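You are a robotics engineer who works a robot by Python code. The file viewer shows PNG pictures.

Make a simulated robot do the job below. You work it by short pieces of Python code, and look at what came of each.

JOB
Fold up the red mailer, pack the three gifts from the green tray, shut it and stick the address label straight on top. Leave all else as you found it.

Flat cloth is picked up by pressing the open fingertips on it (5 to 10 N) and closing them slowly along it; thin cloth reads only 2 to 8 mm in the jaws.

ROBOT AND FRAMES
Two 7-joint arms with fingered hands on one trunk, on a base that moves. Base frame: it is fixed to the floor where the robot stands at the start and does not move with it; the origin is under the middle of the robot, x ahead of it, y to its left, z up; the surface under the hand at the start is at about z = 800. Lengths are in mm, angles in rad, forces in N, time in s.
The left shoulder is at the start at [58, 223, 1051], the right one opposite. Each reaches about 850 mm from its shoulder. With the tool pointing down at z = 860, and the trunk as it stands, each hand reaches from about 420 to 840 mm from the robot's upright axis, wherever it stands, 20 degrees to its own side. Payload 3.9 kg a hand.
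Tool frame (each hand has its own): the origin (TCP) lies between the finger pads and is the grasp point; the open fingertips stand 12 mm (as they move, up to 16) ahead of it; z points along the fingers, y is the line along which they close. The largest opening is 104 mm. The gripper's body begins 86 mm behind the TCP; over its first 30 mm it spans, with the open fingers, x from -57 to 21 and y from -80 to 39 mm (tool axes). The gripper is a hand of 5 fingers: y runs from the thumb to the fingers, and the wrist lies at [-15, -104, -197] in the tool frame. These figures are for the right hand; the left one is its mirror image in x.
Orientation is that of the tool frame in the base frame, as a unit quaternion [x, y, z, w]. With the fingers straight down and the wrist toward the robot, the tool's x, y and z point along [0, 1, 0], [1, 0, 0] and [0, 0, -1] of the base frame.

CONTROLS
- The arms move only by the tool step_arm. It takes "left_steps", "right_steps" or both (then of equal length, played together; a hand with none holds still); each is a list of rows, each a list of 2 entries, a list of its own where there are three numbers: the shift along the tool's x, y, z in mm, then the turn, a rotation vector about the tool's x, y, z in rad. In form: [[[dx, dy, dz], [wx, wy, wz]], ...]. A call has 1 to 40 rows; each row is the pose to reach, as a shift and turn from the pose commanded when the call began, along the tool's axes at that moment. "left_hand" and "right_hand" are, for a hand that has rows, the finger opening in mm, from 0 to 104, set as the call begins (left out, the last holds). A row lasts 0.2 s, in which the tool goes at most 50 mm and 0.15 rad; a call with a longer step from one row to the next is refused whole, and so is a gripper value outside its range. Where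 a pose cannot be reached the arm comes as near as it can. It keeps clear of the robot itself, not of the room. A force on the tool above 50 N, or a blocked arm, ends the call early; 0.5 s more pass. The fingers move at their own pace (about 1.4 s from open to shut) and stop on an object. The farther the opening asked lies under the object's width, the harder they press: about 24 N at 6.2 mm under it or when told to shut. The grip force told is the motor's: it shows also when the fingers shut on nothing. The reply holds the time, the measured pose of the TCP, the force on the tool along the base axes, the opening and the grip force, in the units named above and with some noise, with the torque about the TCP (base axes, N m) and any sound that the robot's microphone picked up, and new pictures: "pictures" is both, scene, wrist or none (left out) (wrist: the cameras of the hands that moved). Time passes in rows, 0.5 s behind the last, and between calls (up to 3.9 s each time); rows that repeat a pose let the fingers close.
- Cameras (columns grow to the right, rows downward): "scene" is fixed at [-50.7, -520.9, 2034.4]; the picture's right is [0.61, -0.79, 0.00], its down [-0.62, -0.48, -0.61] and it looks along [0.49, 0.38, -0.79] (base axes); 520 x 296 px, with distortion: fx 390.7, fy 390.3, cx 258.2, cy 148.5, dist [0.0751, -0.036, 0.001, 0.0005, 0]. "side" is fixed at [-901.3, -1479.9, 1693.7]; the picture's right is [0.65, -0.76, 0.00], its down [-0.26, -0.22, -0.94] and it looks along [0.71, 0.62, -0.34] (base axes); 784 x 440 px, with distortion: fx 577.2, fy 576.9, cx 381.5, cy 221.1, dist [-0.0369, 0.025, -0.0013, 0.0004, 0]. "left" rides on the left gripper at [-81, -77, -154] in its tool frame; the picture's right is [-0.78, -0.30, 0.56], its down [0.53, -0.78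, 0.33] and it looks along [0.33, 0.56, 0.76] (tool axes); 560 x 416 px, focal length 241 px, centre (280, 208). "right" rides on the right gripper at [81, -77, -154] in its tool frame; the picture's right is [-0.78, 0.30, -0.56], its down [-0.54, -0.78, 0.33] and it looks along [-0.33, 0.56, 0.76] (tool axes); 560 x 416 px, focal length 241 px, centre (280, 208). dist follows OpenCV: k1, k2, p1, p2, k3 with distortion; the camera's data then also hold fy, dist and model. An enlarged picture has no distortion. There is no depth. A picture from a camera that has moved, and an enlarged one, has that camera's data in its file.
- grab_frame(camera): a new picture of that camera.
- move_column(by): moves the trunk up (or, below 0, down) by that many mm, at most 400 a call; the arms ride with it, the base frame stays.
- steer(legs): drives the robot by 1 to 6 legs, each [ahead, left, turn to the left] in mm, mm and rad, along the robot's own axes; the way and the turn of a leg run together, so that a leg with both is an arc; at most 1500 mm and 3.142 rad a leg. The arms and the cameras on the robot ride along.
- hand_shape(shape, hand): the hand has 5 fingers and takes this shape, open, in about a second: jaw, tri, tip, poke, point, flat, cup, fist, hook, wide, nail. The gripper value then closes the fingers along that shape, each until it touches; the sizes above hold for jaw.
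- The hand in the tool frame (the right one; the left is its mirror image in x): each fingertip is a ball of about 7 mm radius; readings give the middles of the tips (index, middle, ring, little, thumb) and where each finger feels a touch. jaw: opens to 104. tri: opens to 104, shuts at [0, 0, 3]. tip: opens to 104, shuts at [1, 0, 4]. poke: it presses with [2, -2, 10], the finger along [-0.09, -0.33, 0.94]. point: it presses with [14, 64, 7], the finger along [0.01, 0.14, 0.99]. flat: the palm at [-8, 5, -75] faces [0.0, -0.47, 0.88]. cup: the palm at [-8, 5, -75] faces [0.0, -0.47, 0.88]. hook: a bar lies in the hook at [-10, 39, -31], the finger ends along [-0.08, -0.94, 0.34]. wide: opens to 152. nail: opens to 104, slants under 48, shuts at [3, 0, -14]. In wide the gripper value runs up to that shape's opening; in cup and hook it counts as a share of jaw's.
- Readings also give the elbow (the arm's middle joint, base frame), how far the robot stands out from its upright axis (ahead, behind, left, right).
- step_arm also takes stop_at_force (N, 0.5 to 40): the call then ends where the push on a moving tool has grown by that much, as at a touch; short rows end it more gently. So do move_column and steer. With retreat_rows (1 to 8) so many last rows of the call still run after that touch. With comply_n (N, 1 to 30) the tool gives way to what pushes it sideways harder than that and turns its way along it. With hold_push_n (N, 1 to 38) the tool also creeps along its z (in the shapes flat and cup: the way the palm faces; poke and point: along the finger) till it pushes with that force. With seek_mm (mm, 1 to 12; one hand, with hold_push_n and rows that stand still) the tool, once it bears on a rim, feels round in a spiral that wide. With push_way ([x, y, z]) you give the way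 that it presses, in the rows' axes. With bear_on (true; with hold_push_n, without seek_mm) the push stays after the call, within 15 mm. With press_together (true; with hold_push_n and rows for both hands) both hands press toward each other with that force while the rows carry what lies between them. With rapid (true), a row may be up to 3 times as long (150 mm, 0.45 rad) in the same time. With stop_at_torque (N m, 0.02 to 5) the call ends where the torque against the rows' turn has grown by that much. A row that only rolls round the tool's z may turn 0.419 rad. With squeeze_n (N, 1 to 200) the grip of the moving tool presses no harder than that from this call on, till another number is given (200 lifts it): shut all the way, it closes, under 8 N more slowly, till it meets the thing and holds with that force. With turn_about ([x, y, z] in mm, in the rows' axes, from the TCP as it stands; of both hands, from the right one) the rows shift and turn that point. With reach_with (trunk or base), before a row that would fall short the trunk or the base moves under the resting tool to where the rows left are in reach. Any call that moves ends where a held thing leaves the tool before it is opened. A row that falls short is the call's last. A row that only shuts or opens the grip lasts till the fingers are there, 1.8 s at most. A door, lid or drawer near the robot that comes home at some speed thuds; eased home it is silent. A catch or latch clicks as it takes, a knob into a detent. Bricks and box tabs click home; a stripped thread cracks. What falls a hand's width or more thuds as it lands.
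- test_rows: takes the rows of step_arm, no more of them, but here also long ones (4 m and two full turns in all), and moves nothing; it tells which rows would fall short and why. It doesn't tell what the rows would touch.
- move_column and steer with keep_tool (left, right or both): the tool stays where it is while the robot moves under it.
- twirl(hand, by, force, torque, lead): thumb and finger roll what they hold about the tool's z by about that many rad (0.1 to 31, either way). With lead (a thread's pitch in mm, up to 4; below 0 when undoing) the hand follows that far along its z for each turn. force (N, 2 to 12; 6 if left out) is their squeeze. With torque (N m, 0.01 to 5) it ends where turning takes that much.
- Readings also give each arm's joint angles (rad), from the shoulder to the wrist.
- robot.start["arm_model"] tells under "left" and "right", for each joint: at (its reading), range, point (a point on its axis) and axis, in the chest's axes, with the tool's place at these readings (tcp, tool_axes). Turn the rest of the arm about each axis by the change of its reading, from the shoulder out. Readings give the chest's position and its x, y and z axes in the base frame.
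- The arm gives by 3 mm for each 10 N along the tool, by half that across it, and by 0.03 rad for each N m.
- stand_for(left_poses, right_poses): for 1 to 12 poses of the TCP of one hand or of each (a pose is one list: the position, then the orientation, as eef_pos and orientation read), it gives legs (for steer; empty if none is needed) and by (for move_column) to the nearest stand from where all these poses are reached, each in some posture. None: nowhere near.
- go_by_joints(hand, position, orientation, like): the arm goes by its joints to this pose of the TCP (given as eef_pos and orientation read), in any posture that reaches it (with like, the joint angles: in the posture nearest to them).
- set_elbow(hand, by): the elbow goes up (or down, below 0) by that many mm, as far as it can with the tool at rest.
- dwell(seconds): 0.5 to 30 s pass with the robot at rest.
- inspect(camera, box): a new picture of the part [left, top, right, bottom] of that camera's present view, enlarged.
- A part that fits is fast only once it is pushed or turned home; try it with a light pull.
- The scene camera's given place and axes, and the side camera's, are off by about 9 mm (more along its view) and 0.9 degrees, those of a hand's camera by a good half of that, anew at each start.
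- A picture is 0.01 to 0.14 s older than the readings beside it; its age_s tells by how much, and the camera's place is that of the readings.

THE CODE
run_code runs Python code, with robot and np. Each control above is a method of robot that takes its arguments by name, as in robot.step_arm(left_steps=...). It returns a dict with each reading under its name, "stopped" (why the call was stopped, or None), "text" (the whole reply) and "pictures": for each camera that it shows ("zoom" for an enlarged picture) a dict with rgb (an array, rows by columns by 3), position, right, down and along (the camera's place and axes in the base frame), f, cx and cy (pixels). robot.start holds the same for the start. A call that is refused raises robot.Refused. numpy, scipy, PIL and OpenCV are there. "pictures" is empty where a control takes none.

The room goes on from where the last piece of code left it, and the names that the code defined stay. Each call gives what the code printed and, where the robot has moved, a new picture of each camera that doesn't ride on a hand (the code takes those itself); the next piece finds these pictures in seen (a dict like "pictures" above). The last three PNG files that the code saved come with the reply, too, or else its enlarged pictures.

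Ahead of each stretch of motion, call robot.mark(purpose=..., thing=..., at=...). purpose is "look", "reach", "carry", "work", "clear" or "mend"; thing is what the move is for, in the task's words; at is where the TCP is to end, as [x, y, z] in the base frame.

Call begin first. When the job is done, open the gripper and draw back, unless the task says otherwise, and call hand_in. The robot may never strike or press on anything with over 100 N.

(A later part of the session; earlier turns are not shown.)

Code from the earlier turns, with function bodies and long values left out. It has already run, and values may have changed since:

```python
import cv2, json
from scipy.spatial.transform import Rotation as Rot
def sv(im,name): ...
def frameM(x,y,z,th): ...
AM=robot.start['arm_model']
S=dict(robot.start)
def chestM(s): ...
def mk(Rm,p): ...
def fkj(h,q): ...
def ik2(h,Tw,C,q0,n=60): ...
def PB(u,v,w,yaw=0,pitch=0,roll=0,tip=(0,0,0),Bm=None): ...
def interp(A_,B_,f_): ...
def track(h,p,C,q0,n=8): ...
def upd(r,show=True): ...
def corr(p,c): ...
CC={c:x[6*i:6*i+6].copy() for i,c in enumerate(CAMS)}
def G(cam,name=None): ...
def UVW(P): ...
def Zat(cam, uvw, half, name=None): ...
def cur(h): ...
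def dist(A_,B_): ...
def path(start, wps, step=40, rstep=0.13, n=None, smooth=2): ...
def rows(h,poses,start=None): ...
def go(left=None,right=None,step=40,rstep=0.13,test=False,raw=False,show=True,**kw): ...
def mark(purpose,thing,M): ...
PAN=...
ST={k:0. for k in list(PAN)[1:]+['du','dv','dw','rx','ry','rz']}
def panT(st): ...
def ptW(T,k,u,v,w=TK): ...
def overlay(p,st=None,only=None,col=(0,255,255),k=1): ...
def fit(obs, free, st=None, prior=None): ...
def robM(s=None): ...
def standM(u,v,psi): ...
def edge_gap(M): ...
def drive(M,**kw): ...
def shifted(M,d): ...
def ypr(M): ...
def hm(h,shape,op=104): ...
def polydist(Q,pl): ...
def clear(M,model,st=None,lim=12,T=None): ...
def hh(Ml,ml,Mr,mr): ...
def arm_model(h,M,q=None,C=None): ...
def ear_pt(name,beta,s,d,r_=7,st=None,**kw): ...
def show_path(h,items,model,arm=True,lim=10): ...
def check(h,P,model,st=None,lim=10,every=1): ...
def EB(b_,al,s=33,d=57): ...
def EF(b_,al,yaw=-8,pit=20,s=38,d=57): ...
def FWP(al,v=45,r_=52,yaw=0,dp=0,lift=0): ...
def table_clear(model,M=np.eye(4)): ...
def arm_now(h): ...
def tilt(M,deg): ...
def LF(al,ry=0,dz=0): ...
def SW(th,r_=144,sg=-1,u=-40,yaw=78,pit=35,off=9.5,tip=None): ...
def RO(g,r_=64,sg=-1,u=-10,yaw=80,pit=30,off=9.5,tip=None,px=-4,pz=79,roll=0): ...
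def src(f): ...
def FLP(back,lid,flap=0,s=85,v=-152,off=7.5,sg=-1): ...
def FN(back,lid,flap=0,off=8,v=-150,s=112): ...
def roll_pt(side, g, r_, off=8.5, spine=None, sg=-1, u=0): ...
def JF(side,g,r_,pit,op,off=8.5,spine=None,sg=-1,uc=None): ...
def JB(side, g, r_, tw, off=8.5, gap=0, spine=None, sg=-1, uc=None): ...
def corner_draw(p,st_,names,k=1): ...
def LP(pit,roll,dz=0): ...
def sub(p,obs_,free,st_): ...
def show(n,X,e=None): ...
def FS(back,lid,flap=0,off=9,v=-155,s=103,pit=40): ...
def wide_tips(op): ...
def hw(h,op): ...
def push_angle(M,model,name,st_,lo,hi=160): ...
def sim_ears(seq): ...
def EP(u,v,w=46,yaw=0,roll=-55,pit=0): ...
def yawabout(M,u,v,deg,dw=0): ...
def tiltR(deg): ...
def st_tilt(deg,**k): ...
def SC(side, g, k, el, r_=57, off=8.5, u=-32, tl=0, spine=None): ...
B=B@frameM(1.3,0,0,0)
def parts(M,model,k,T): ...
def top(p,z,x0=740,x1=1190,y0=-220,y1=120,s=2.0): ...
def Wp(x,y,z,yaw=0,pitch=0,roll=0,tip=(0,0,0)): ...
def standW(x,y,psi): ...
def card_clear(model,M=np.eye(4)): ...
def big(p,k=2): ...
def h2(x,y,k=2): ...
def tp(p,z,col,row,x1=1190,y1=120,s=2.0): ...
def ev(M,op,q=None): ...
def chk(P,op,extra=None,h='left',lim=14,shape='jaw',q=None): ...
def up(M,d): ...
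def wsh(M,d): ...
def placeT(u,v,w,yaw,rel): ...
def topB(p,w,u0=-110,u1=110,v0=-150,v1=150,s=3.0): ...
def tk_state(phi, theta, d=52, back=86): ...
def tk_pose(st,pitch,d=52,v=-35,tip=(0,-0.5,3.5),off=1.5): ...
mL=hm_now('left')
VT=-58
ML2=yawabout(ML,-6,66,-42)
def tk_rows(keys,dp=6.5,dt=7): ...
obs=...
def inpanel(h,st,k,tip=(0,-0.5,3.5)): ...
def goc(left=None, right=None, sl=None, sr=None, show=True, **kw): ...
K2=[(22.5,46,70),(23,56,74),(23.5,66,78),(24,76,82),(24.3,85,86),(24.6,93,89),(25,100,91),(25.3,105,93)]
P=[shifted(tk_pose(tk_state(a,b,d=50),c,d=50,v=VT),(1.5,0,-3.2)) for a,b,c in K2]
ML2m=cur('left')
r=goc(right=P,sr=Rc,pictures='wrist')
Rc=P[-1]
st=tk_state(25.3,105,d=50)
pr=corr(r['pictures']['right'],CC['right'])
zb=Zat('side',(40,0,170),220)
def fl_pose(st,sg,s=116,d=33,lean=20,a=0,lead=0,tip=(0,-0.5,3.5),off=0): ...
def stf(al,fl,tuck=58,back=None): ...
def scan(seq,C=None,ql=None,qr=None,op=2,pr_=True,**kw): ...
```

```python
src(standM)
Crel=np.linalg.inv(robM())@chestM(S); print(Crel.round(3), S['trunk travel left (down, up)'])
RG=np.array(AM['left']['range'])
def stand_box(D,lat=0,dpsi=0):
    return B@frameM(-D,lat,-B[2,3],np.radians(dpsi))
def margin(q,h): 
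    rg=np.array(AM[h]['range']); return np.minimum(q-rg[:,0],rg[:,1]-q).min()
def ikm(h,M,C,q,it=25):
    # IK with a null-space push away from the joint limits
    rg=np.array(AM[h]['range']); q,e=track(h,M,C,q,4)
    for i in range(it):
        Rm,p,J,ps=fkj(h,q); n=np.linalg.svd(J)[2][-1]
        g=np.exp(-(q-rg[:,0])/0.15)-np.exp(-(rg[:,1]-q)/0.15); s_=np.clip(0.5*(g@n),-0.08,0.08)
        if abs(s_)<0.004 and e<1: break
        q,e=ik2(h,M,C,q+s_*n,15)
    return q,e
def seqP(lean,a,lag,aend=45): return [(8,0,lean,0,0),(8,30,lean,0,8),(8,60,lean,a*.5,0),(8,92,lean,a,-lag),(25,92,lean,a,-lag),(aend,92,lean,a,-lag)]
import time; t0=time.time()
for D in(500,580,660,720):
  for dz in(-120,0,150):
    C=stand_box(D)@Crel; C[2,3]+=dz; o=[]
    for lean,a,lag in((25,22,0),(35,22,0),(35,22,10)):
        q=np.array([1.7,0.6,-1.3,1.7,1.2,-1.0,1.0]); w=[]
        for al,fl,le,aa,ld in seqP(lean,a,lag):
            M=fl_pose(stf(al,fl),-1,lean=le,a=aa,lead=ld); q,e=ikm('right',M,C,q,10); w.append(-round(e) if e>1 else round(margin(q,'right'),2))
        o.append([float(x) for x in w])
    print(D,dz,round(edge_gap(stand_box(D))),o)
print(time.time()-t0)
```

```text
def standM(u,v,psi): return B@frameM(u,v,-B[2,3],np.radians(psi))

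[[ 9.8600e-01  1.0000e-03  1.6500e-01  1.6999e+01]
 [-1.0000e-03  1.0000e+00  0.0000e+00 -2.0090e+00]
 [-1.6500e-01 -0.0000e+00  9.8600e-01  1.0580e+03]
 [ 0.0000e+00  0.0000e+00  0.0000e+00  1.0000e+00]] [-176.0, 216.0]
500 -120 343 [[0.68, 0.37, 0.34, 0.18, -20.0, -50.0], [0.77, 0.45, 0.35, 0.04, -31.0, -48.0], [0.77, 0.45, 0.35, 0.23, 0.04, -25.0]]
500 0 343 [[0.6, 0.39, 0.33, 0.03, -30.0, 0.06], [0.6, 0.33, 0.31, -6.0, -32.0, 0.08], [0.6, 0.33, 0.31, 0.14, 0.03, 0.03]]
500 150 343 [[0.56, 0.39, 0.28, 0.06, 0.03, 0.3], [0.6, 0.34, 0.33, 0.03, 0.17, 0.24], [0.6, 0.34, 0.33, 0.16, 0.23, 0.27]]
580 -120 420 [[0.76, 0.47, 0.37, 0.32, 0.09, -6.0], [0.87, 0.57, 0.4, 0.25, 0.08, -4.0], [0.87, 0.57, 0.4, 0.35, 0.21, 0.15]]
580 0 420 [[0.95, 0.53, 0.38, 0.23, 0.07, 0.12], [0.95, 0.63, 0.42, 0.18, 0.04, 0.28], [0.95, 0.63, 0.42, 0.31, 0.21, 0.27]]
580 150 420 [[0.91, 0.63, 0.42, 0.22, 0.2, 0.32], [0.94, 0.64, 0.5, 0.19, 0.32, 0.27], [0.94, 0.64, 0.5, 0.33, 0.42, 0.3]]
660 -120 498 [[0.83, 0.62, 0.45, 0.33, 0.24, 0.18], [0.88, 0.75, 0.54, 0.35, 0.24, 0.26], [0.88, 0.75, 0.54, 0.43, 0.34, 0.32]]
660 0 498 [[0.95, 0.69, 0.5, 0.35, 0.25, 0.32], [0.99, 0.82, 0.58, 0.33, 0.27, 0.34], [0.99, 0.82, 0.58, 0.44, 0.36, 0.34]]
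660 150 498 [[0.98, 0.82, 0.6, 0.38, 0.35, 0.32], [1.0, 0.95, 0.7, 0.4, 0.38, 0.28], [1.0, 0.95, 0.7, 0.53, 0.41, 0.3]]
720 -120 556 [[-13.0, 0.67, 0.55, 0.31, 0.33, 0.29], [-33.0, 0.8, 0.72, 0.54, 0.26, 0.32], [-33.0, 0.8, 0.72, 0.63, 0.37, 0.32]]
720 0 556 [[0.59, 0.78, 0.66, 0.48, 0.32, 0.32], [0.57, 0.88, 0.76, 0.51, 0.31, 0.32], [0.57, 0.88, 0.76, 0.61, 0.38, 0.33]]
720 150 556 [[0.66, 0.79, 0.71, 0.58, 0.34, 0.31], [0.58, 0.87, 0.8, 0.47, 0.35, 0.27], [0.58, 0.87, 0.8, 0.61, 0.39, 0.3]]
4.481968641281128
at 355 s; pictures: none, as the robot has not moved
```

```python
CF=stand_box(640)@Crel
ml,mr=hm('left','jaw',2),hm('right','jaw',2)
def wallc(M,md,st): 
    c=clear(M,md,st,99); return min((v[0],v[1],k) for k,v in c.items() if k in('front','sideR','spineR','rollR'))
for s_,d_ in((116,33),(108,38),(112,42),(104,45)):
  for lean in(22,28,35):
    for a,lag in((20,7),(25,7)):
        st=stf(8,92); Ml=fl_pose(st,1,s_,d_,lean,a,-lag); Mr=fl_pose(st,-1,s_,d_,lean,a,-lag)
        tk=clear(Mr,mr,st,99).get('tuck'); pf=parts(Mr,mr,'flapR',panT(st))
        w=[wallc(fl_pose(stf(al,92),-1,s_,d_,lean,a,-lag),mr,stf(al,92))[0] for al in(40,45,50,55)]
        print(s_,d_,lean,a,'hh',hh(Ml,ml,Mr,mr)[0],'tuck',tk,'wall',w,{k:v[0] for k,v in pf.items() if v[0]<4})
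# flap edge over the spine
for al in(3,8,12):
    o=[]
    for fl in(30,45,60,70,80,85):
        T=panT(stf(al,fl)); pl_=np.array(PAN['flapR'][3])[:7]; E=np.vstack([np.linspace(a_,b_,6) for a_,b_ in zip(pl_[:-1],pl_[1:])])
        Q=np.array([UVW(ptW(T,'flapR',u,v,0)) for u,v in E]); m=(Q[:,1]<-112.8)&(Q[:,1]>-122)&(Q[:,0]<78)
        o.append(round(float((Q[m,2]-79).min()),1) if m.any() else None)
    print(al,o)
```

```text
116 33 22 20 hh 66 tuck (-5, 'thumb1') wall [29, 18, 8, 0] {'thumb3': -2, 'index3': -1, 'middle3': 1}
116 33 22 25 hh 105 tuck (-3, 'thumb1') wall [28, 18, 8, 1] {'thumb3': -2, 'index3': -2, 'middle3': 0, 'thumb2': 3}
116 33 28 20 hh 69 tuck (0, 'thumb1') wall [26, 15, 6, 0] {'thumb3': -2, 'index3': -1, 'middle3': 1, 'thumb2': 3}
116 33 28 25 hh 108 tuck (2, 'thumb1') wall [26, 15, 6, 1] {'thumb3': -2, 'index3': -2, 'middle3': 0, 'thumb2': 3}
116 33 35 20 hh 73 tuck (7, 'thumb1') wall [23, 13, 4, 0] {'thumb3': -2, 'index3': -1, 'middle3': 0, 'thumb2': 3}
116 33 35 25 hh 112 tuck (9, 'thumb1') wall [23, 13, 5, 0] {'thumb3': -3, 'index3': -2, 'middle3': 0, 'thumb2': 2}
108 38 22 20 hh 65 tuck (1, 'thumb1') wall [20, 9, 1, -4] {'thumb3': -2, 'index3': -1, 'thumb2': 0, 'middle3': 1}
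108 38 22 25 hh 104 tuck (4, 'thumb1') wall [19, 9, 1, -4] {'thumb3': -2, 'index3': -2, 'thumb2': -1, 'middle3': 0}
108 38 28 20 hh 69 tuck (7, 'thumb1') wall [17, 7, 0, -4] {'thumb3': -2, 'index3': -1, 'thumb2': 0, 'middle3': 1}
108 38 28 25 hh 108 tuck (10, 'thumb1') wall [17, 7, 1, -4] {'thumb3': -3, 'index3': -2, 'thumb2': -2, 'middle3': 0}
108 38 35 20 hh 73 tuck (15, 'thumb1') wall [14, 5, 0, -4] {'thumb3': -2, 'index3': -1, 'thumb2': -1, 'middle3': 0}
108 38 35 25 hh 112 tuck (17, 'thumb1') wall [14, 5, 0, -4] {'thumb3': -3, 'thumb2': -2, 'index3': -2, 'middle3': 0}
112 42 22 20 hh 65 tuck (3, 'thumb1') wall [20, 9, 1, -5] {'thumb3': -2, 'index3': -1, 'middle3': 1, 'thumb2': 3}
112 42 22 25 hh 104 tuck (5, 'thumb1') wall [20, 9, 1, -5] {'thumb3': -2, 'index3': -2, 'middle3': 0, 'thumb2': 2}
112 42 28 20 hh 69 tuck (9, 'thumb1') wall [17, 7, 0, -5] {'thumb3': -2, 'index3': -1, 'middle3': 1, 'thumb2': 3}
112 42 28 25 hh 108 tuck (11, 'thumb1') wall [17, 7, 0, -5] {'thumb3': -2, 'index3': -2, 'middle3': 0, 'thumb2': 2}
112 42 35 20 hh 72 tuck (16, 'thumb1') wall [15, 5, -1, -5] {'thumb3': -2, 'index3': -1, 'middle3': 0, 'thumb2': 2}
112 42 35 25 hh 112 tuck (18, 'thumb1') wall [15, 5, 0, -5] {'thumb3': -3, 'index3': -2, 'middle3': 0, 'thumb2': 1}
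104 45 22 20 hh 65 tuck (8, 'thumb1') wall [12, 3, -1, -7] {'thumb3': -2, 'index3': -1, 'thumb2': 0, 'middle3': 1}
104 45 22 25 hh 104 tuck (10, 'thumb1') wall [12, 3, -2, -7] {'thumb3': -2, 'thumb2': -2, 'index3': -2, 'middle3': 0}
104 45 28 20 hh 68 tuck (14, 'thumb1') wall [10, 1, -2, -7] {'thumb3': -2, 'index3': -1, 'thumb2': -1, 'middle3': 1}
104 45 28 25 hh 108 tuck (17, 'thumb1') wall [10, 2, -2, -7] {'thumb3': -3, 'thumb2': -2, 'index3': -2, 'middle3': 0}
104 45 35 20 hh 72 tuck (22, 'thumb1') wall [7, 0, -3, -7] {'thumb3': -2, 'index3': -1, 'thumb2': -1, 'middle3': 0}
104 45 35 25 hh 111 tuck (24, 'thumb1') wall [7, 0, -3, -7] {'thumb3': -3, 'thumb2': -3, 'index3': -2, 'middle3': 0}
3 [1.3, 0.5, 0.5, 0.1, 0.7, 2.9]
8 [0.7, 0.2, -0.0, -0.2, -0.1, 1.5]
12 [0.3, -0.0, -0.3, -0.6, -0.7, 0.4]
at 355 s; pictures: none, as the robot has not moved
```

```python
Lc=up(ML2,-6)
A1=tk_pose(tk_state(24.5,92,d=50),88,d=50,v=VT); A2=PB(9,VT-4,236,0,78,0); A3=PB(8,VT-30,243,0,70,2); A4=PB(10,-140,246,0,55,8)
Pr=[interp(Rc,A1,.5),A1]+path(A1,[A2,A3,A4],step=24,rstep=0.12)
n=len(Pr); Pl=[Lc,Lc,up(Lc,1.5),up(Lc,3.5),up(Lc,5.5)]+[up(Lc,6)]*(n-5)
md=hm('right','jaw',44); sr=stf(8,0,58)
for M in Pr[2:]: print(UVW(M[:3,3]).round(0),ypr(M),clear(M,md,sr,15),hh(ML2m,mL,M,md)[0])
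mark('clear','red mailer tuck flap',A4)
r=goc(left=Pl,right=Pr,sl=Lc,sr=Rc,right_hand=44,pictures='wrist')
pr=corr(r['pictures']['right'],CC['right']); sv(overlay(pr,sr,k=2,only=['lid','tuck','flapL','flapR','back','sideR']),'r.png')
zb=Zat('side',(40,0,170),220); sv(overlay(zb,sr,k=1,only=['lid','tuck','flapL','flapR','back','sideR']),'a.png')
zb2=Zat('scene',(60,0,150),260); sv(overlay(zb2,sr,k=2,only=['lid','tuck','flapL','flapR','back','sideL','sideR']),'b.png')
```

```text
[ 11. -60. 226.] [-0. 84.  0.] {'tuck': (1, 'ring3')} 26
[  9. -64. 236.] [ 0.  77.4  0.1] {'tuck': (10, 'index3')} 38
[  8. -85. 242.] [ 0.  71.   1.7] {'tuck': (15, 'middle3')} 69
[   9. -106.  244.] [ 0.2 64.8  4.1] {} 101
[  10. -127.  245.] [ 0.1 58.7  6.5] {} 134
[  10. -140.  246.] [-0. 55.  8.] {} 155
t 357.5 stopped: None
  l uvw [-10.4  65.7  15.5] F [-0.7  0.4 -1. ] w 46.2 g 12.6 q [1.42, 1.03, -1.35, 2.22, 1.04, -1.02, 0.33]
  r uvw [   9.  -140.1  243.9] F [ 0.2 -1.3  0.1] w 43.2 g 0.0 q [1.64, 0.68, -1.38, 2.34, 0.02, -1.4, 1.58]
  > left_touch: [[-5.6, 25.2, 3.7], [9.7, 24.4, 4.0], -, -, [0.3, -29.7, 2.7]]
  > left joints allow a turn about the tool's z of: [3.491, -2.269]
  > right joints allow a turn about the tool's z of: [0.698, -6.109]
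  > stops so far: 1, the hardest at 50 N
at 358 s; pictures: scene, side, r.png, a.png, b.png
```

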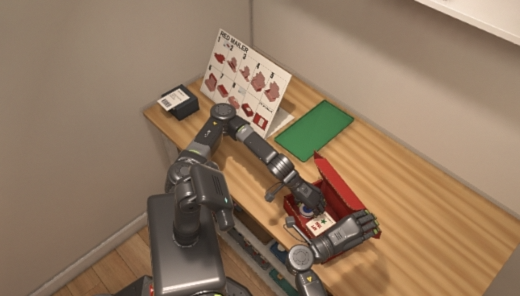

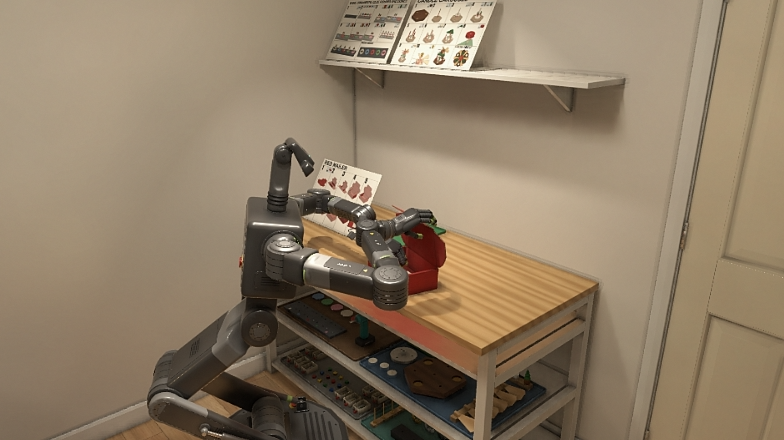

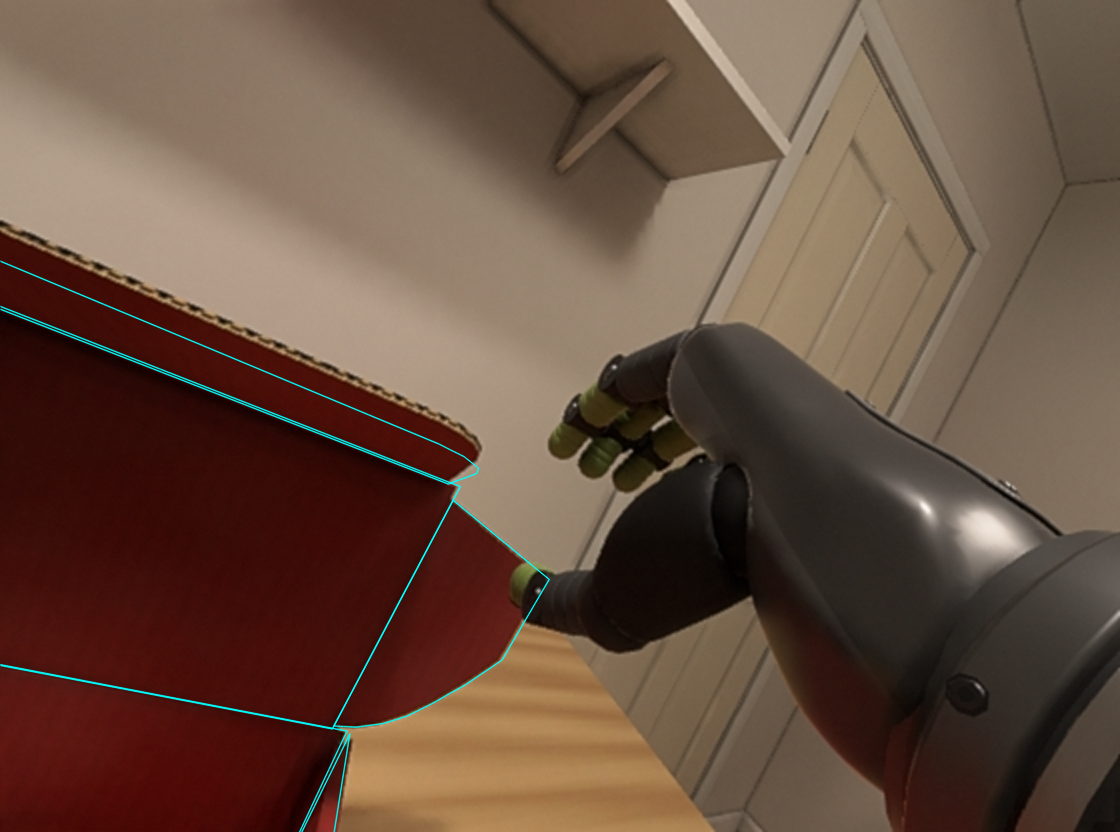

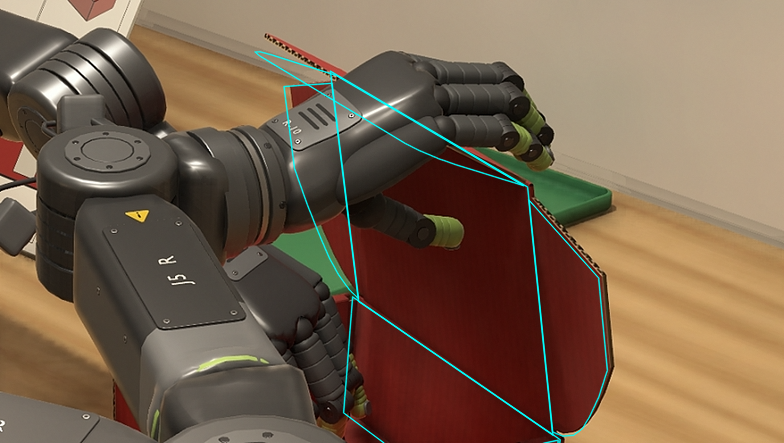

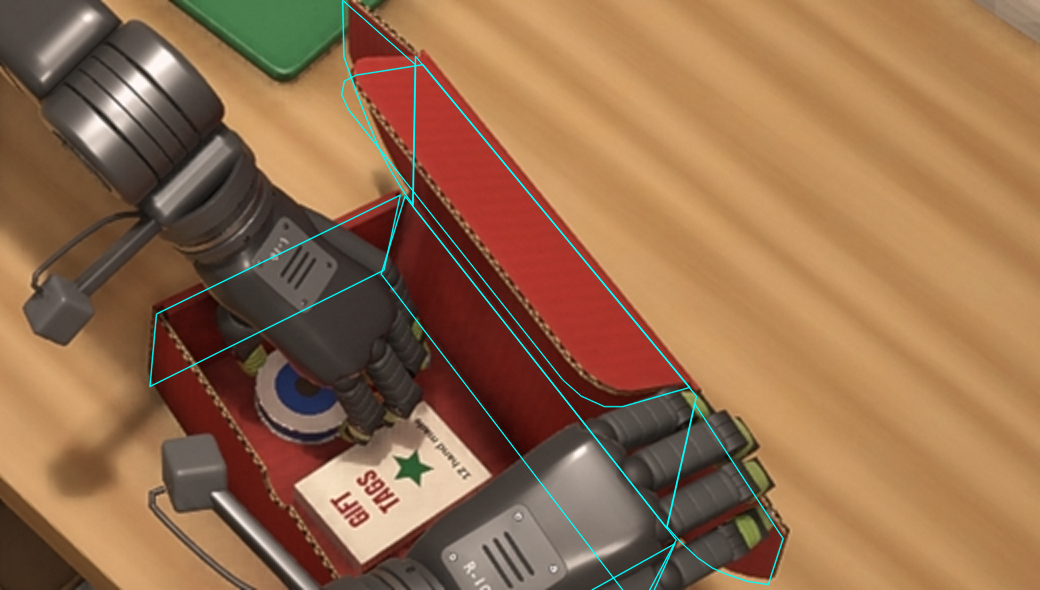

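```python
ST.update(lid=11.3,tuck=49)
zb=Zat('scene',(0,0,20),210); pl=G('left')
im=topB(zb,16)
for t in S['left_fingertips']:
    p_=UVW(cur('left')[:3,:3]@np.array(t)+cur('left')[:3,3]); print(p_.round(1)); cv2.circle(im,(int((150-p_[1])*3),int((110-p_[0])*3)),21,(0,255,255),1)
sv(im,'t1.png'); sv(big(pl,2),'l.png')
```

```text
[-1.8 37.3 11.8]
[12.  44.8 14.6]
[23.1 57.6 21.7]
[44.2 44.9 36.2]
[-25.4  98.5  12.1]
at 358 s; pictures: t1.png, l.png
```

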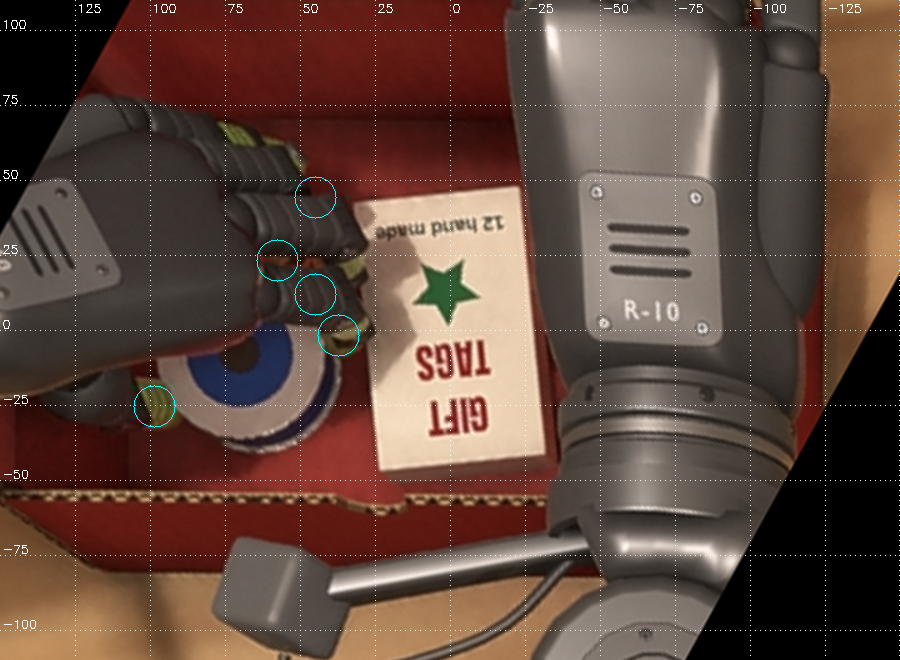

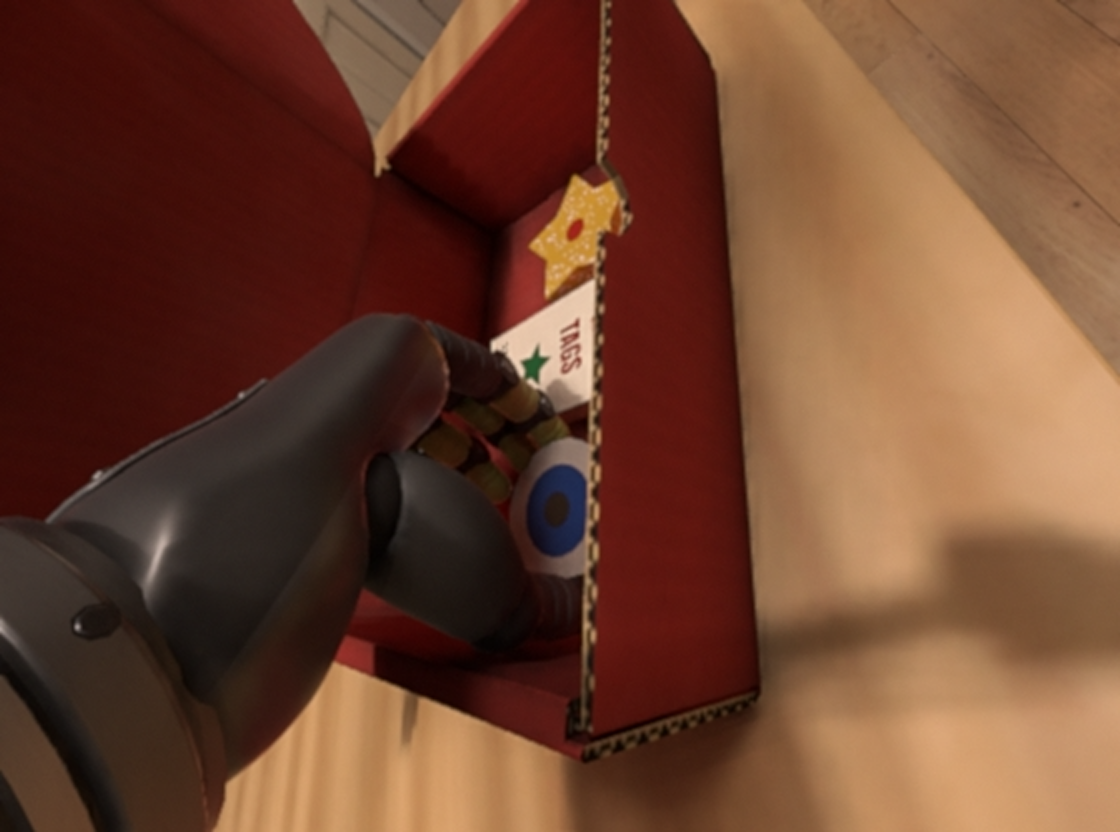

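```python
FS,FD,FLE=115,37,32
def back(M,d): return M@mk(np.eye(3),[0,0,-d])
GL=fl_pose(ST,1,FS,FD,FLE); GRt=fl_pose(ST,-1,FS,FD,FLE); HL=back(GL,45); HR=back(GRt,45)
print(UVW(HL[:3,3]).round(0),ypr(HL),UVW(HR[:3,3]).round(0),ypr(HR))
c0=cur('left'); y1=yawabout(c0,-12,69,8); y2=yawabout(c0,-12,69,16,2); y3=yawabout(c0,-12,69,22,14)
Pl=[y1,y2,y3]+path(y3,[shifted(yawabout(c0,-12,69,28),(0,-2,60)),PB(-16,90,112,-30,2,4),PB(-5,175,165,-14,4,-14),shifted(HL,(-25,12,4)),HL],step=34,rstep=0.12)
n=len(Pl); cr=cur('right')
Pr=path(cr,[PB(25,-172,248,0,35,20),HR],step=30,rstep=0.1,n=n)
chk(Pl,60,lim=30); chk(Pr,44,h='right',lim=30)
print([hh(a,hm('left','jaw',60),b,hm('right','jaw',44))[0] for a,b in zip(Pl,Pr)])
go(left=Pl,right=Pr,raw=True,test=True);
```

```text
[ 62. 173. 231.] [ -4.5   8.6 -31.7] [  62. -173.  231.] [ 4.5  8.6 31.7]
left 14 rows; ik 0.3 {'base': (1, 'thumb3', 0), 'front': (17, 'thumb1', 2), 'back': (22, 'little2', 1), 'lid': (13, 'ring1', 6), 'earFL': (9, 'thumb2', 0), 'sideL': (12, 'thumb2', 0), 'spineL': (14, 'thumb1', 0), 'rollL': (6, 'thumb2', 0), 'table': (4, 'thumb3', 0), 'card': (213, 'palm', 12), 'card*': (154, 'elbow', 2), 'flapL': (3, 'middle2', 9)} q_end [ 1.58  1.34 -0.94  2.09  1.37 -1.15  1.19]
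right 14 rows; ik 0.2 {'card': (574, 'cam', 0), 'card*': (651, 'forearm', 0)} q_end [ 1.76  0.7  -1.2   1.64  1.48 -1.03  0.87]
[148, 149, 148, 146, 136, 148, 175, 207, 241, 272, 294, 316, 327, 318]
test: every row is in reach
left fingertips at the last pose, as now bent (base frame): [[732.0, -168.0, 1037.0], [737.0, -155.0, 1028.0], [739.0, -138.0, 1022.0], [765.0, -128.0, 1027.0], [674.0, -139.0, 1026.0]]
right fingertips at the last pose, as now bent (base frame): [[605.0, -473.0, 1037.0], [601.0, -486.0, 1028.0], [596.0, -502.0, 1023.0], [590.0, -519.0, 1026.0], [549.0, -456.0, 1027.0]]
at 358 s; pictures: scene, side
```

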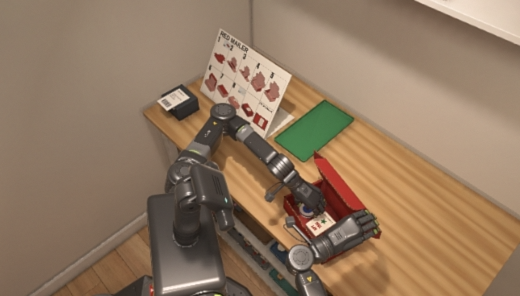

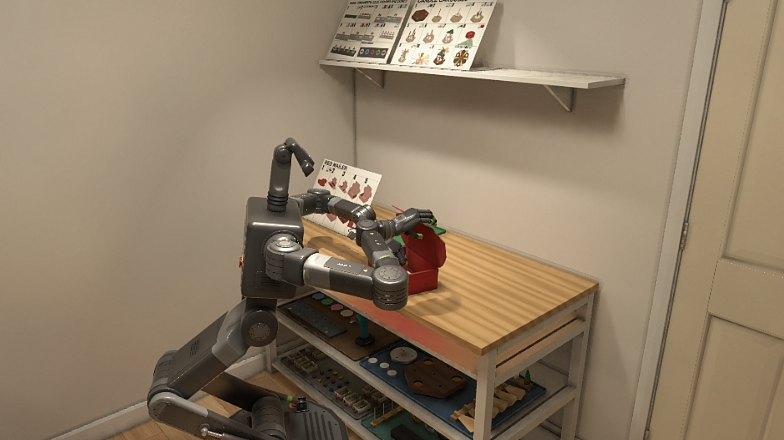

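```python
Pl=[y1,y2,y3]+path(y3,[shifted(yawabout(c0,-12,69,28),(-1,-2,60)),PB(-26,92,114,-30,2,4),PB(-22,192,178,-14,4,-16),shifted(HL,(-28,16,6)),HL],step=34,rstep=0.12)
n=len(Pl); Pr=path(cr,[PB(25,-172,248,0,35,20),HR],step=30,rstep=0.1,n=n)
chk(Pl,60,lim=30)
mark('reach','red mailer lid flaps',HL)
r=go(left=Pl,right=Pr,raw=True,left_hand=59)
Mst=stand_box(640); print(Mst[:2,3].round(1),edge_gap(Mst))
if r['stopped'] is None and max(np.linalg.norm(S[h+'_force']) for h in('left','right'))<3:
    r=drive(Mst,keep_tool='both')
    print(S['robot x, y, heading'],S['chest position'])
pl=G('left'); pr=G('right'); on=['lid','tuck','flapL','flapR','back','sideL','sideR']
sv(overlay(pl,k=2,only=on),'l.png'); sv(overlay(pr,k=2,only=on),'r.png')
zb=Zat('scene',(0,0,20),210); sv(topB(zb,16),'t1.png')
```

```text
left 15 rows; ik 0.3 {'base': (1, 'thumb3', 0), 'front': (17, 'thumb1', 2), 'back': (22, 'little2', 1), 'lid': (18, 'little1', 4), 'earFL': (9, 'thumb2', 0), 'sideL': (12, 'thumb2', 0), 'spineL': (14, 'thumb1', 0), 'rollL': (6, 'thumb2', 0), 'table': (4, 'thumb3', 0), 'card': (212, 'palm', 13), 'card*': (154, 'elbow', 2), 'flapL': (19, 'ring1', 8)} q_end [ 1.59  1.35 -0.95  2.09  1.37 -1.15  1.19]
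t 361.0 stopped: None
  l uvw [ 61.4 171.9 232.3] F [-0.1  0.3 -0.3] w 60.2 g 0.0 q [1.58, 1.34, -0.94, 2.1, 1.36, -1.16, 1.19]
  r uvw [  62.7 -171.9  233.1] F [-0.3  0.5  0.6] w 43.2 g 0.2 q [1.77, 0.7, -1.21, 1.65, 1.48, -1.02, 0.87]
  > left joints allow a turn about the tool's z of: [3.665, -2.618]
  > right joints allow a turn about the tool's z of: [2.269, -1.92]
  > stops so far: 1, the hardest at 50 N
[ -6.6 -40.1] 478.43665757592566
t 365.0 stopped: None
  l uvw [ 61.5 169.2 232.8] F [-0.6 -0.1 -0.2] w 60.2 g 0.0 q [1.68, 0.65, -1.03, 1.22, 1.38, -1.09, 0.66]
  r uvw [  62.2 -174.1  232.3] F [ 0.2  0.6 -0.7] w 43.2 g 0.1 q [1.78, 0.67, -1.22, 1.21, 1.49, -1.01, 0.68]
  > stops so far: 1, the hardest at 50 N
[-8.2, -40.4, -0.393] [8.9, -49.8, 1059.3]
at 365 s; pictures: scene, side, l.png, r.png, t1.png
```

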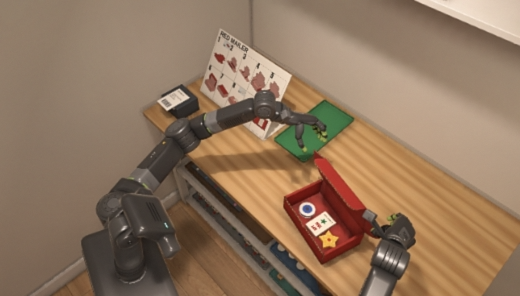

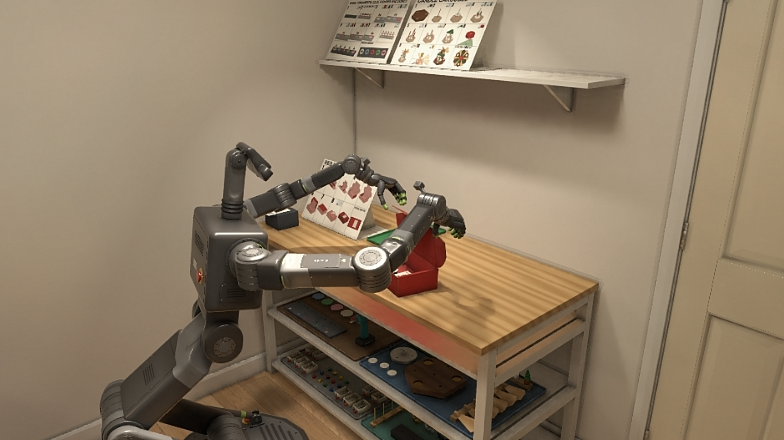

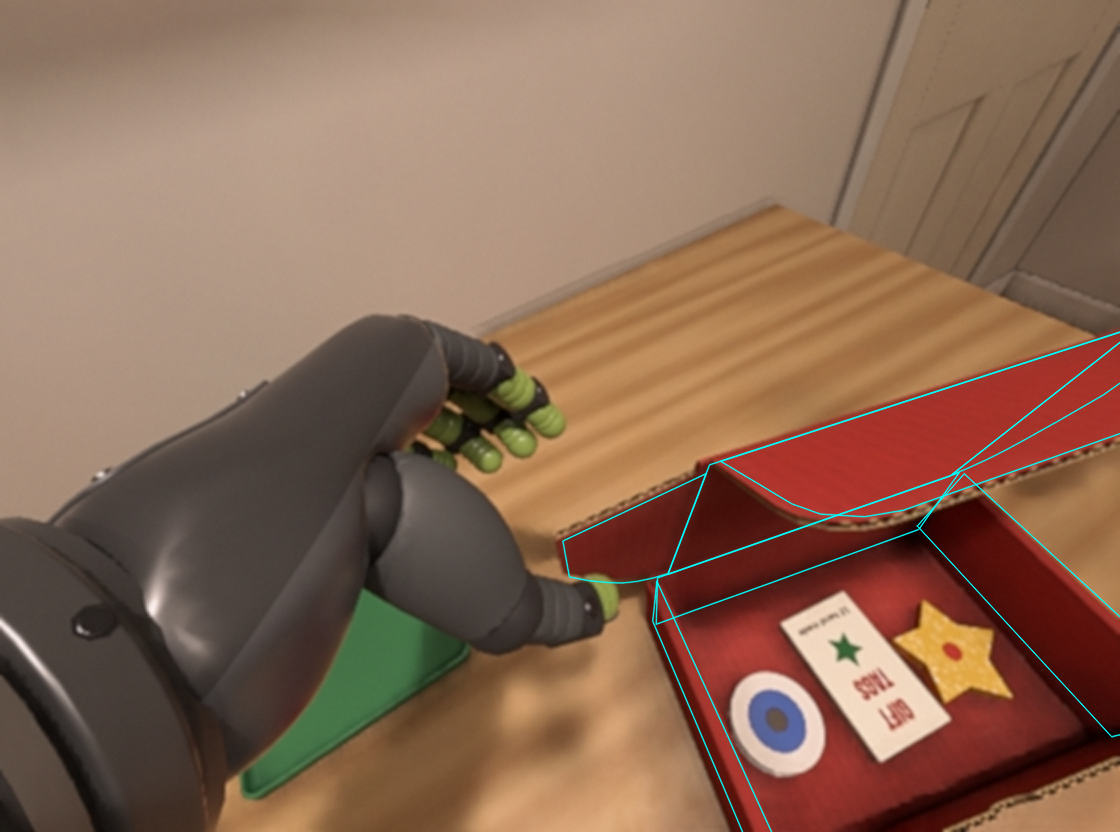

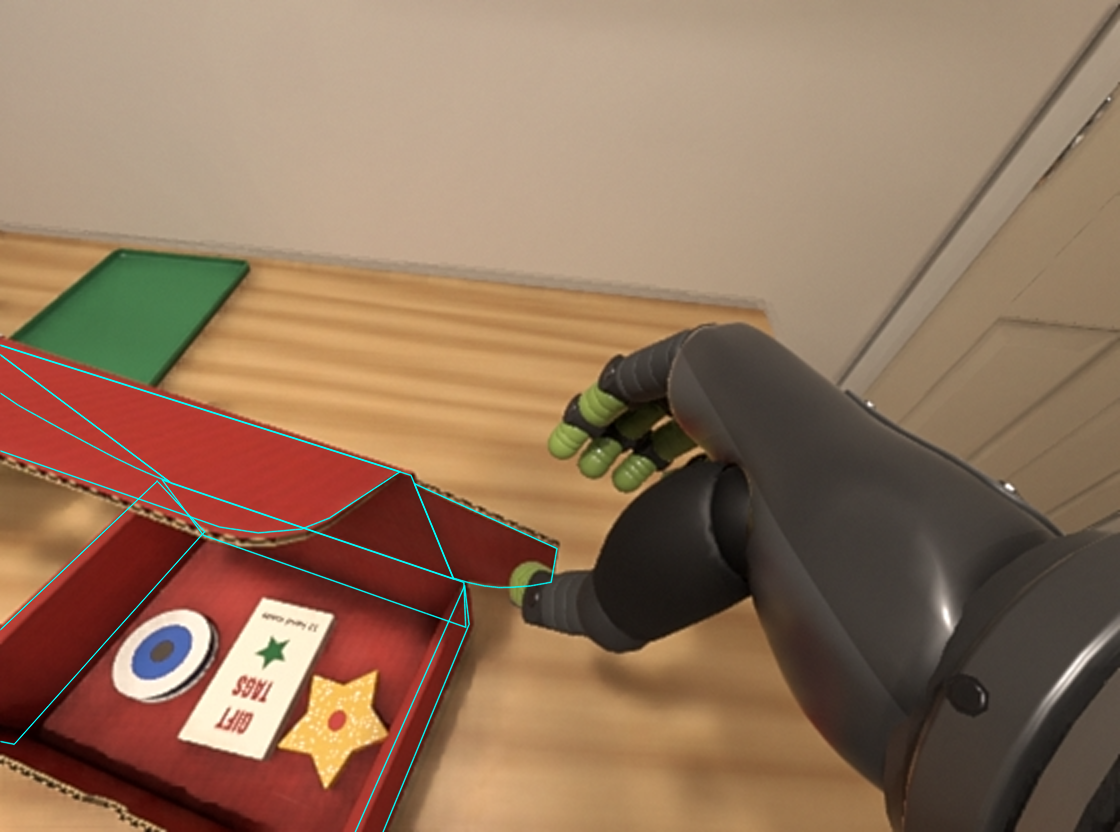

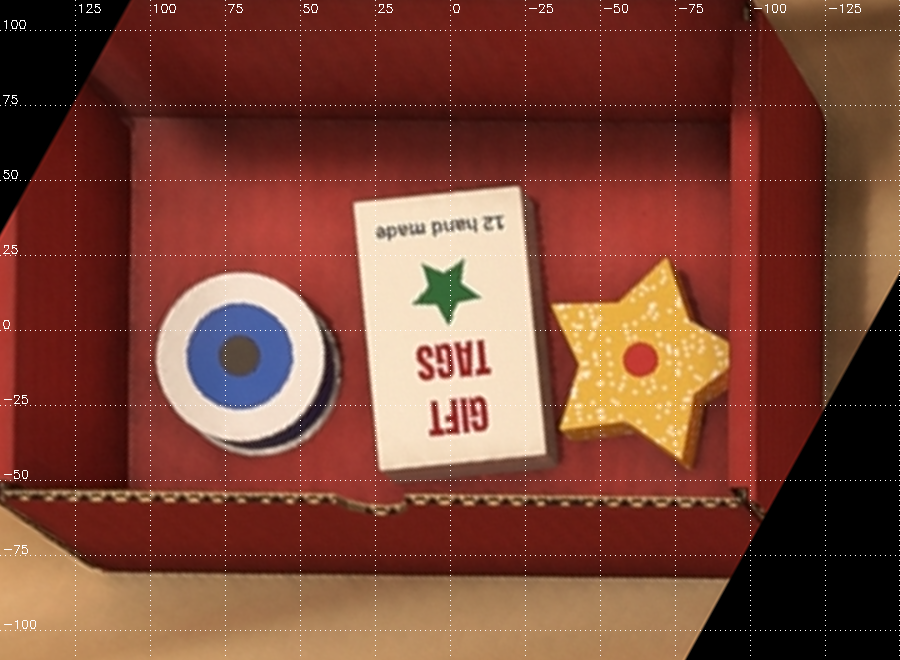

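```python
ST['tuck']=50
def fkey(al,fl,a,lead,dw=0,inn=0,back_=None):
    st=stf(al,fl,50,back_); return [shifted(fl_pose(st,sg,FS,FD,FLE,a,lead),(0,-sg*inn,dw)) for sg in(1,-1)]
FK=[(7.3,0,0,0),(7,2,0,5),(6.5,8,0,7),(6,16,0,7),(5.5,24,1,6),(5,32,3,5),(4.5,40,5,4),(4,48,7,3),(4,56,9,1),(4,64,11,-1),(4,72,13,-3),(4,80,15,-5),(4,87,17,-6),(4,92,18,-7)]
LK=[(al,92,18,-7) for al in(9,15,21,27,33,39,44,48)]
PP=[fkey(*k) for k in FK+LK]
print([round(dist(a[1],b[1])[1],2) for a,b in zip(PP[:-1],PP[1:])])
r=robot.test_rows(left_steps=rows('left',[p[0] for p in PP]),right_steps=rows('right',[p[1] for p in PP])); print(r['text'])
o=scan([(k[0],k[1],FLE,k[2],k[3]) for k in (FK+LK)[::2]+LK[-1:]],s=FS,d=FD)
```

```text
[np.float64(0.12), np.float64(0.14), np.float64(0.14), np.float64(0.12), np.float64(0.11), np.float64(0.11), np.float64(0.11), np.float64(0.09), np.float64(0.09), np.float64(0.09), np.float64(0.09), np.float64(0.09), np.float64(0.06), np.float64(0.09), np.float64(0.1), np.float64(0.1), np.float64(0.1), np.float64(0.1), np.float64(0.1), np.float64(0.09), np.float64(0.07)]
every row is in reach
left fingertips at the last pose, as now bent (base frame): [[623.0, -145.0, 932.0], [621.0, -143.0, 916.0], [615.0, -138.0, 900.0], [606.0, -126.0, 888.0], [569.0, -198.0, 926.0]]
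right fingertips at the last pose, as now bent (base frame): [[512.0, -401.0, 934.0], [509.0, -401.0, 917.0], [502.0, -402.0, 902.0], [487.0, -403.0, 889.0], [511.0, -342.0, 926.0]]
(7.3, 0, 32, 0) L 0 [ 1.6  0.6 -1.1  1.2  1.3 -1.   0.7] R 0 [ 1.7  0.6 -1.3  1.2  1.4 -0.9  0.7] (270, 'index3', 'index3') {} dict_keys([])
(6.5, 8, 32, 0) L 0 [ 1.6  0.7 -1.1  1.4  1.1 -1.1  1.2] R 0 [ 1.8  0.7 -1.3  1.4  1.1 -1.   1.2] (235, 'cam', 'cam') {} dict_keys([])
(5.5, 24, 32, 1) L 0 [ 1.6  0.6 -1.2  1.5  0.9 -1.2  1.5] R 0 [ 1.8  0.6 -1.4  1.5  0.9 -1.1  1.6] (190, 'cam', 'cam') {} dict_keys([])
(4.5, 40, 32, 5) L 0 [ 1.7  0.6 -1.2  1.5  0.8 -1.4  1.8] R 0 [ 1.8  0.6 -1.4  1.5  0.9 -1.3  1.9] (163, 'cam', 'cam') {} dict_keys([])
(4, 56, 32, 9) L 0 [ 1.7  0.5 -1.2  1.5  0.8 -1.6  2. ] R 0 [ 1.8  0.5 -1.4  1.5  0.9 -1.5  2.1] (144, 'cam', 'cam') {} dict_keys([])
(4, 72, 32, 13) L 0 [ 1.7  0.4 -1.2  1.5  0.8 -1.7  2.2] R 0 [ 1.8  0.5 -1.4  1.5  0.9 -1.6  2.3] (119, 'wrist', 'wrist') {} dict_keys([])
(4, 87, 32, 17) L 0 [ 1.7  0.4 -1.1  1.4  0.7 -1.8  2.3] R 0 [ 1.8  0.4 -1.3  1.4  0.9 -1.7  2.4] (73, 'wrist', 'wrist') {'tuck': (9, 'thumb1')} dict_keys([])
(9, 92, 32, 18) L 0 [ 1.6  0.4 -1.2  1.5  0.7 -1.8  2.5] R 0 [ 1.8  0.4 -1.4  1.5  0.8 -1.7  2.6] (56, 'wrist', 'wrist') {'tuck': (7, 'thumb1')} dict_keys([])
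(21, 92, 32, 18) L 0 [ 1.6  0.5 -1.2  1.8  0.5 -1.8  2.7] R 0 [ 1.7  0.5 -1.4  1.8  0.6 -1.7  2.8] (56, 'wrist', 'wrist') {'tuck': (7, 'thumb1')} dict_keys([])
(33, 92, 32, 18) L 0 [ 1.5  0.5 -1.3  2.   0.2 -1.8  2.8] R 0 [ 1.6  0.5 -1.5  2.   0.3 -1.7  3. ] (56, 'wrist', 'wrist') {'tuck': (7, 'thumb1')} dict_keys([])
(44, 92, 32, 18) L 0 [ 1.4  0.6 -1.4  2.  -0.1 -1.7  3. ] R 0 [ 1.4  0.5 -1.5  2.  -0.1 -1.7  3. ] (56, 'wrist', 'wrist') {'tuck': (7, 'thumb1'), 'sideR': (14, 'little3'), 'spineR': (13, 'little3')} dict_keys([])
(48, 92, 32, 18) L 0 [ 1.3  0.6 -1.4  2.  -0.2 -1.7  3. ] R 0 [ 1.3  0.5 -1.4  2.  -0.2 -1.7  3. ] (56, 'wrist', 'wrist') {'tuck': (7, 'thumb1'), 'earFR': (11, 'little3'), 'sideR': (5, 'little3'), 'spineR': (5, 'little3'), 'rollR': (9, 'little3')} dict_keys([])
at 365 s; pictures: scene, side
```

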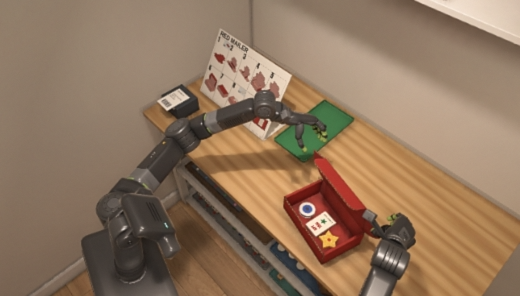

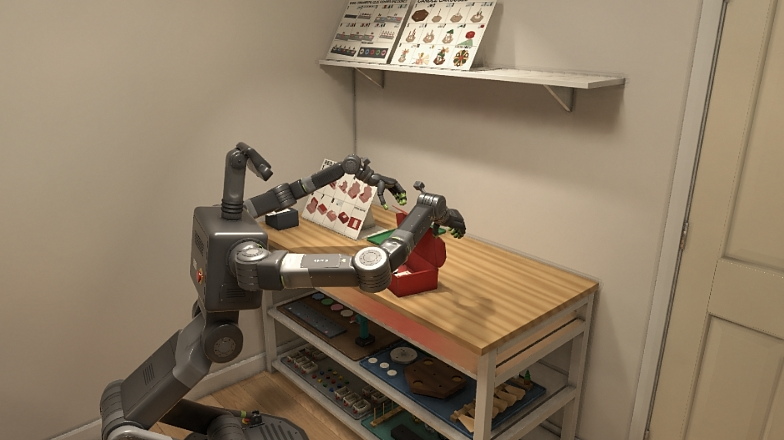

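```python
G0=PP[0]; mark('reach','red mailer lid flaps',G0[1])
Pl=path(cur('left'),[G0[0]],n=4); Pr=path(cur('right'),[G0[1]],n=4)
r=go(left=Pl,right=Pr,raw=True,left_hand=22,right_hand=22,squeeze_n=200)
if r['stopped'] is None and max(np.linalg.norm(S[h+'_force']) for h in('left','right'))<3:
    print(UVW(G0[0][:3,3]).round(1))
    r=go(left=[cur('left')],right=[cur('right')],raw=True,left_hand=0,right_hand=0)
    print(S['left_fingertips'],S['right_fingertips'],S['left_moment'],S['right_moment'])
pl=G('left'); pr=G('right')
sv(overlay(pl,k=2,only=on),'l.png'); sv(overlay(pr,k=2,only=on),'r.png')
```

```text
t 366.8 stopped: None
  l uvw [ 67.6 149.8 192.6] F [ 0.6 -0.1 -0.2] w 20.9 g 0.1 q [1.61, 0.62, -1.05, 1.25, 1.32, -1.02, 0.7]
  r uvw [  67.9 -149.   193.2] F [ 0.2 -0.3  0.8] w 21.0 g 0.1 q [1.72, 0.65, -1.24, 1.25, 1.43, -0.93, 0.74]
  > left joints allow a turn about the tool's z of: [1.222, -1.396]
  > right joints allow a turn about the tool's z of: [1.396, -1.222]
  > stops so far: 1, the hardest at 50 N
[ 67.1 148.9 193.6]
t 368.5 stopped: None
  l uvw [ 67.6 149.5 192.6] F [0.1 2.3 0.7] w 0.2 g 24.1 q [1.61, 0.63, -1.05, 1.25, 1.32, -1.02, 0.7]
  r uvw [  68.1 -149.1  193.4] F [-0.5 -1.1  0.4] w 0.5 g 23.9 q [1.72, 0.64, -1.24, 1.25, 1.42, -0.93, 0.74]
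  > left_touch: [[-6.4, 1.1, 5.4], [10.5, 0.6, 3.0], [27.9, -1.7, 0.2], -, [0.5, -3.0, 4.0]]
  > right_touch: [[9.1, -0.1, 3.9], [-10.3, -0.3, 2.0], [-27.1, -1.9, 0.0], -, [1.1, -4.3, 2.1]]
  > left joints allow a turn about the tool's z of: [1.222, -1.396]
  > right joints allow a turn about the tool's z of: [1.396, -1.222]
  > stops so far: 1, the hardest at 50 N
[[-7.5, 4.3, 5.6], [10.5, 5.4, 2.9], [28.5, 4.0, -0.2], [41.3, 1.4, -11.9], [0.0, -6.6, 2.8]] [[9.9, 4.4, 3.1], [-10.5, 5.1, 1.4], [-26.3, 2.4, 0.1], [-41.6, 2.6, -11.7], [0.4, -8.7, 2.2]] [-0.06, 0.0, 0.0] [-0.03, -0.04, 0.02]
at 369 s; pictures: scene, side, l.png, r.png
```

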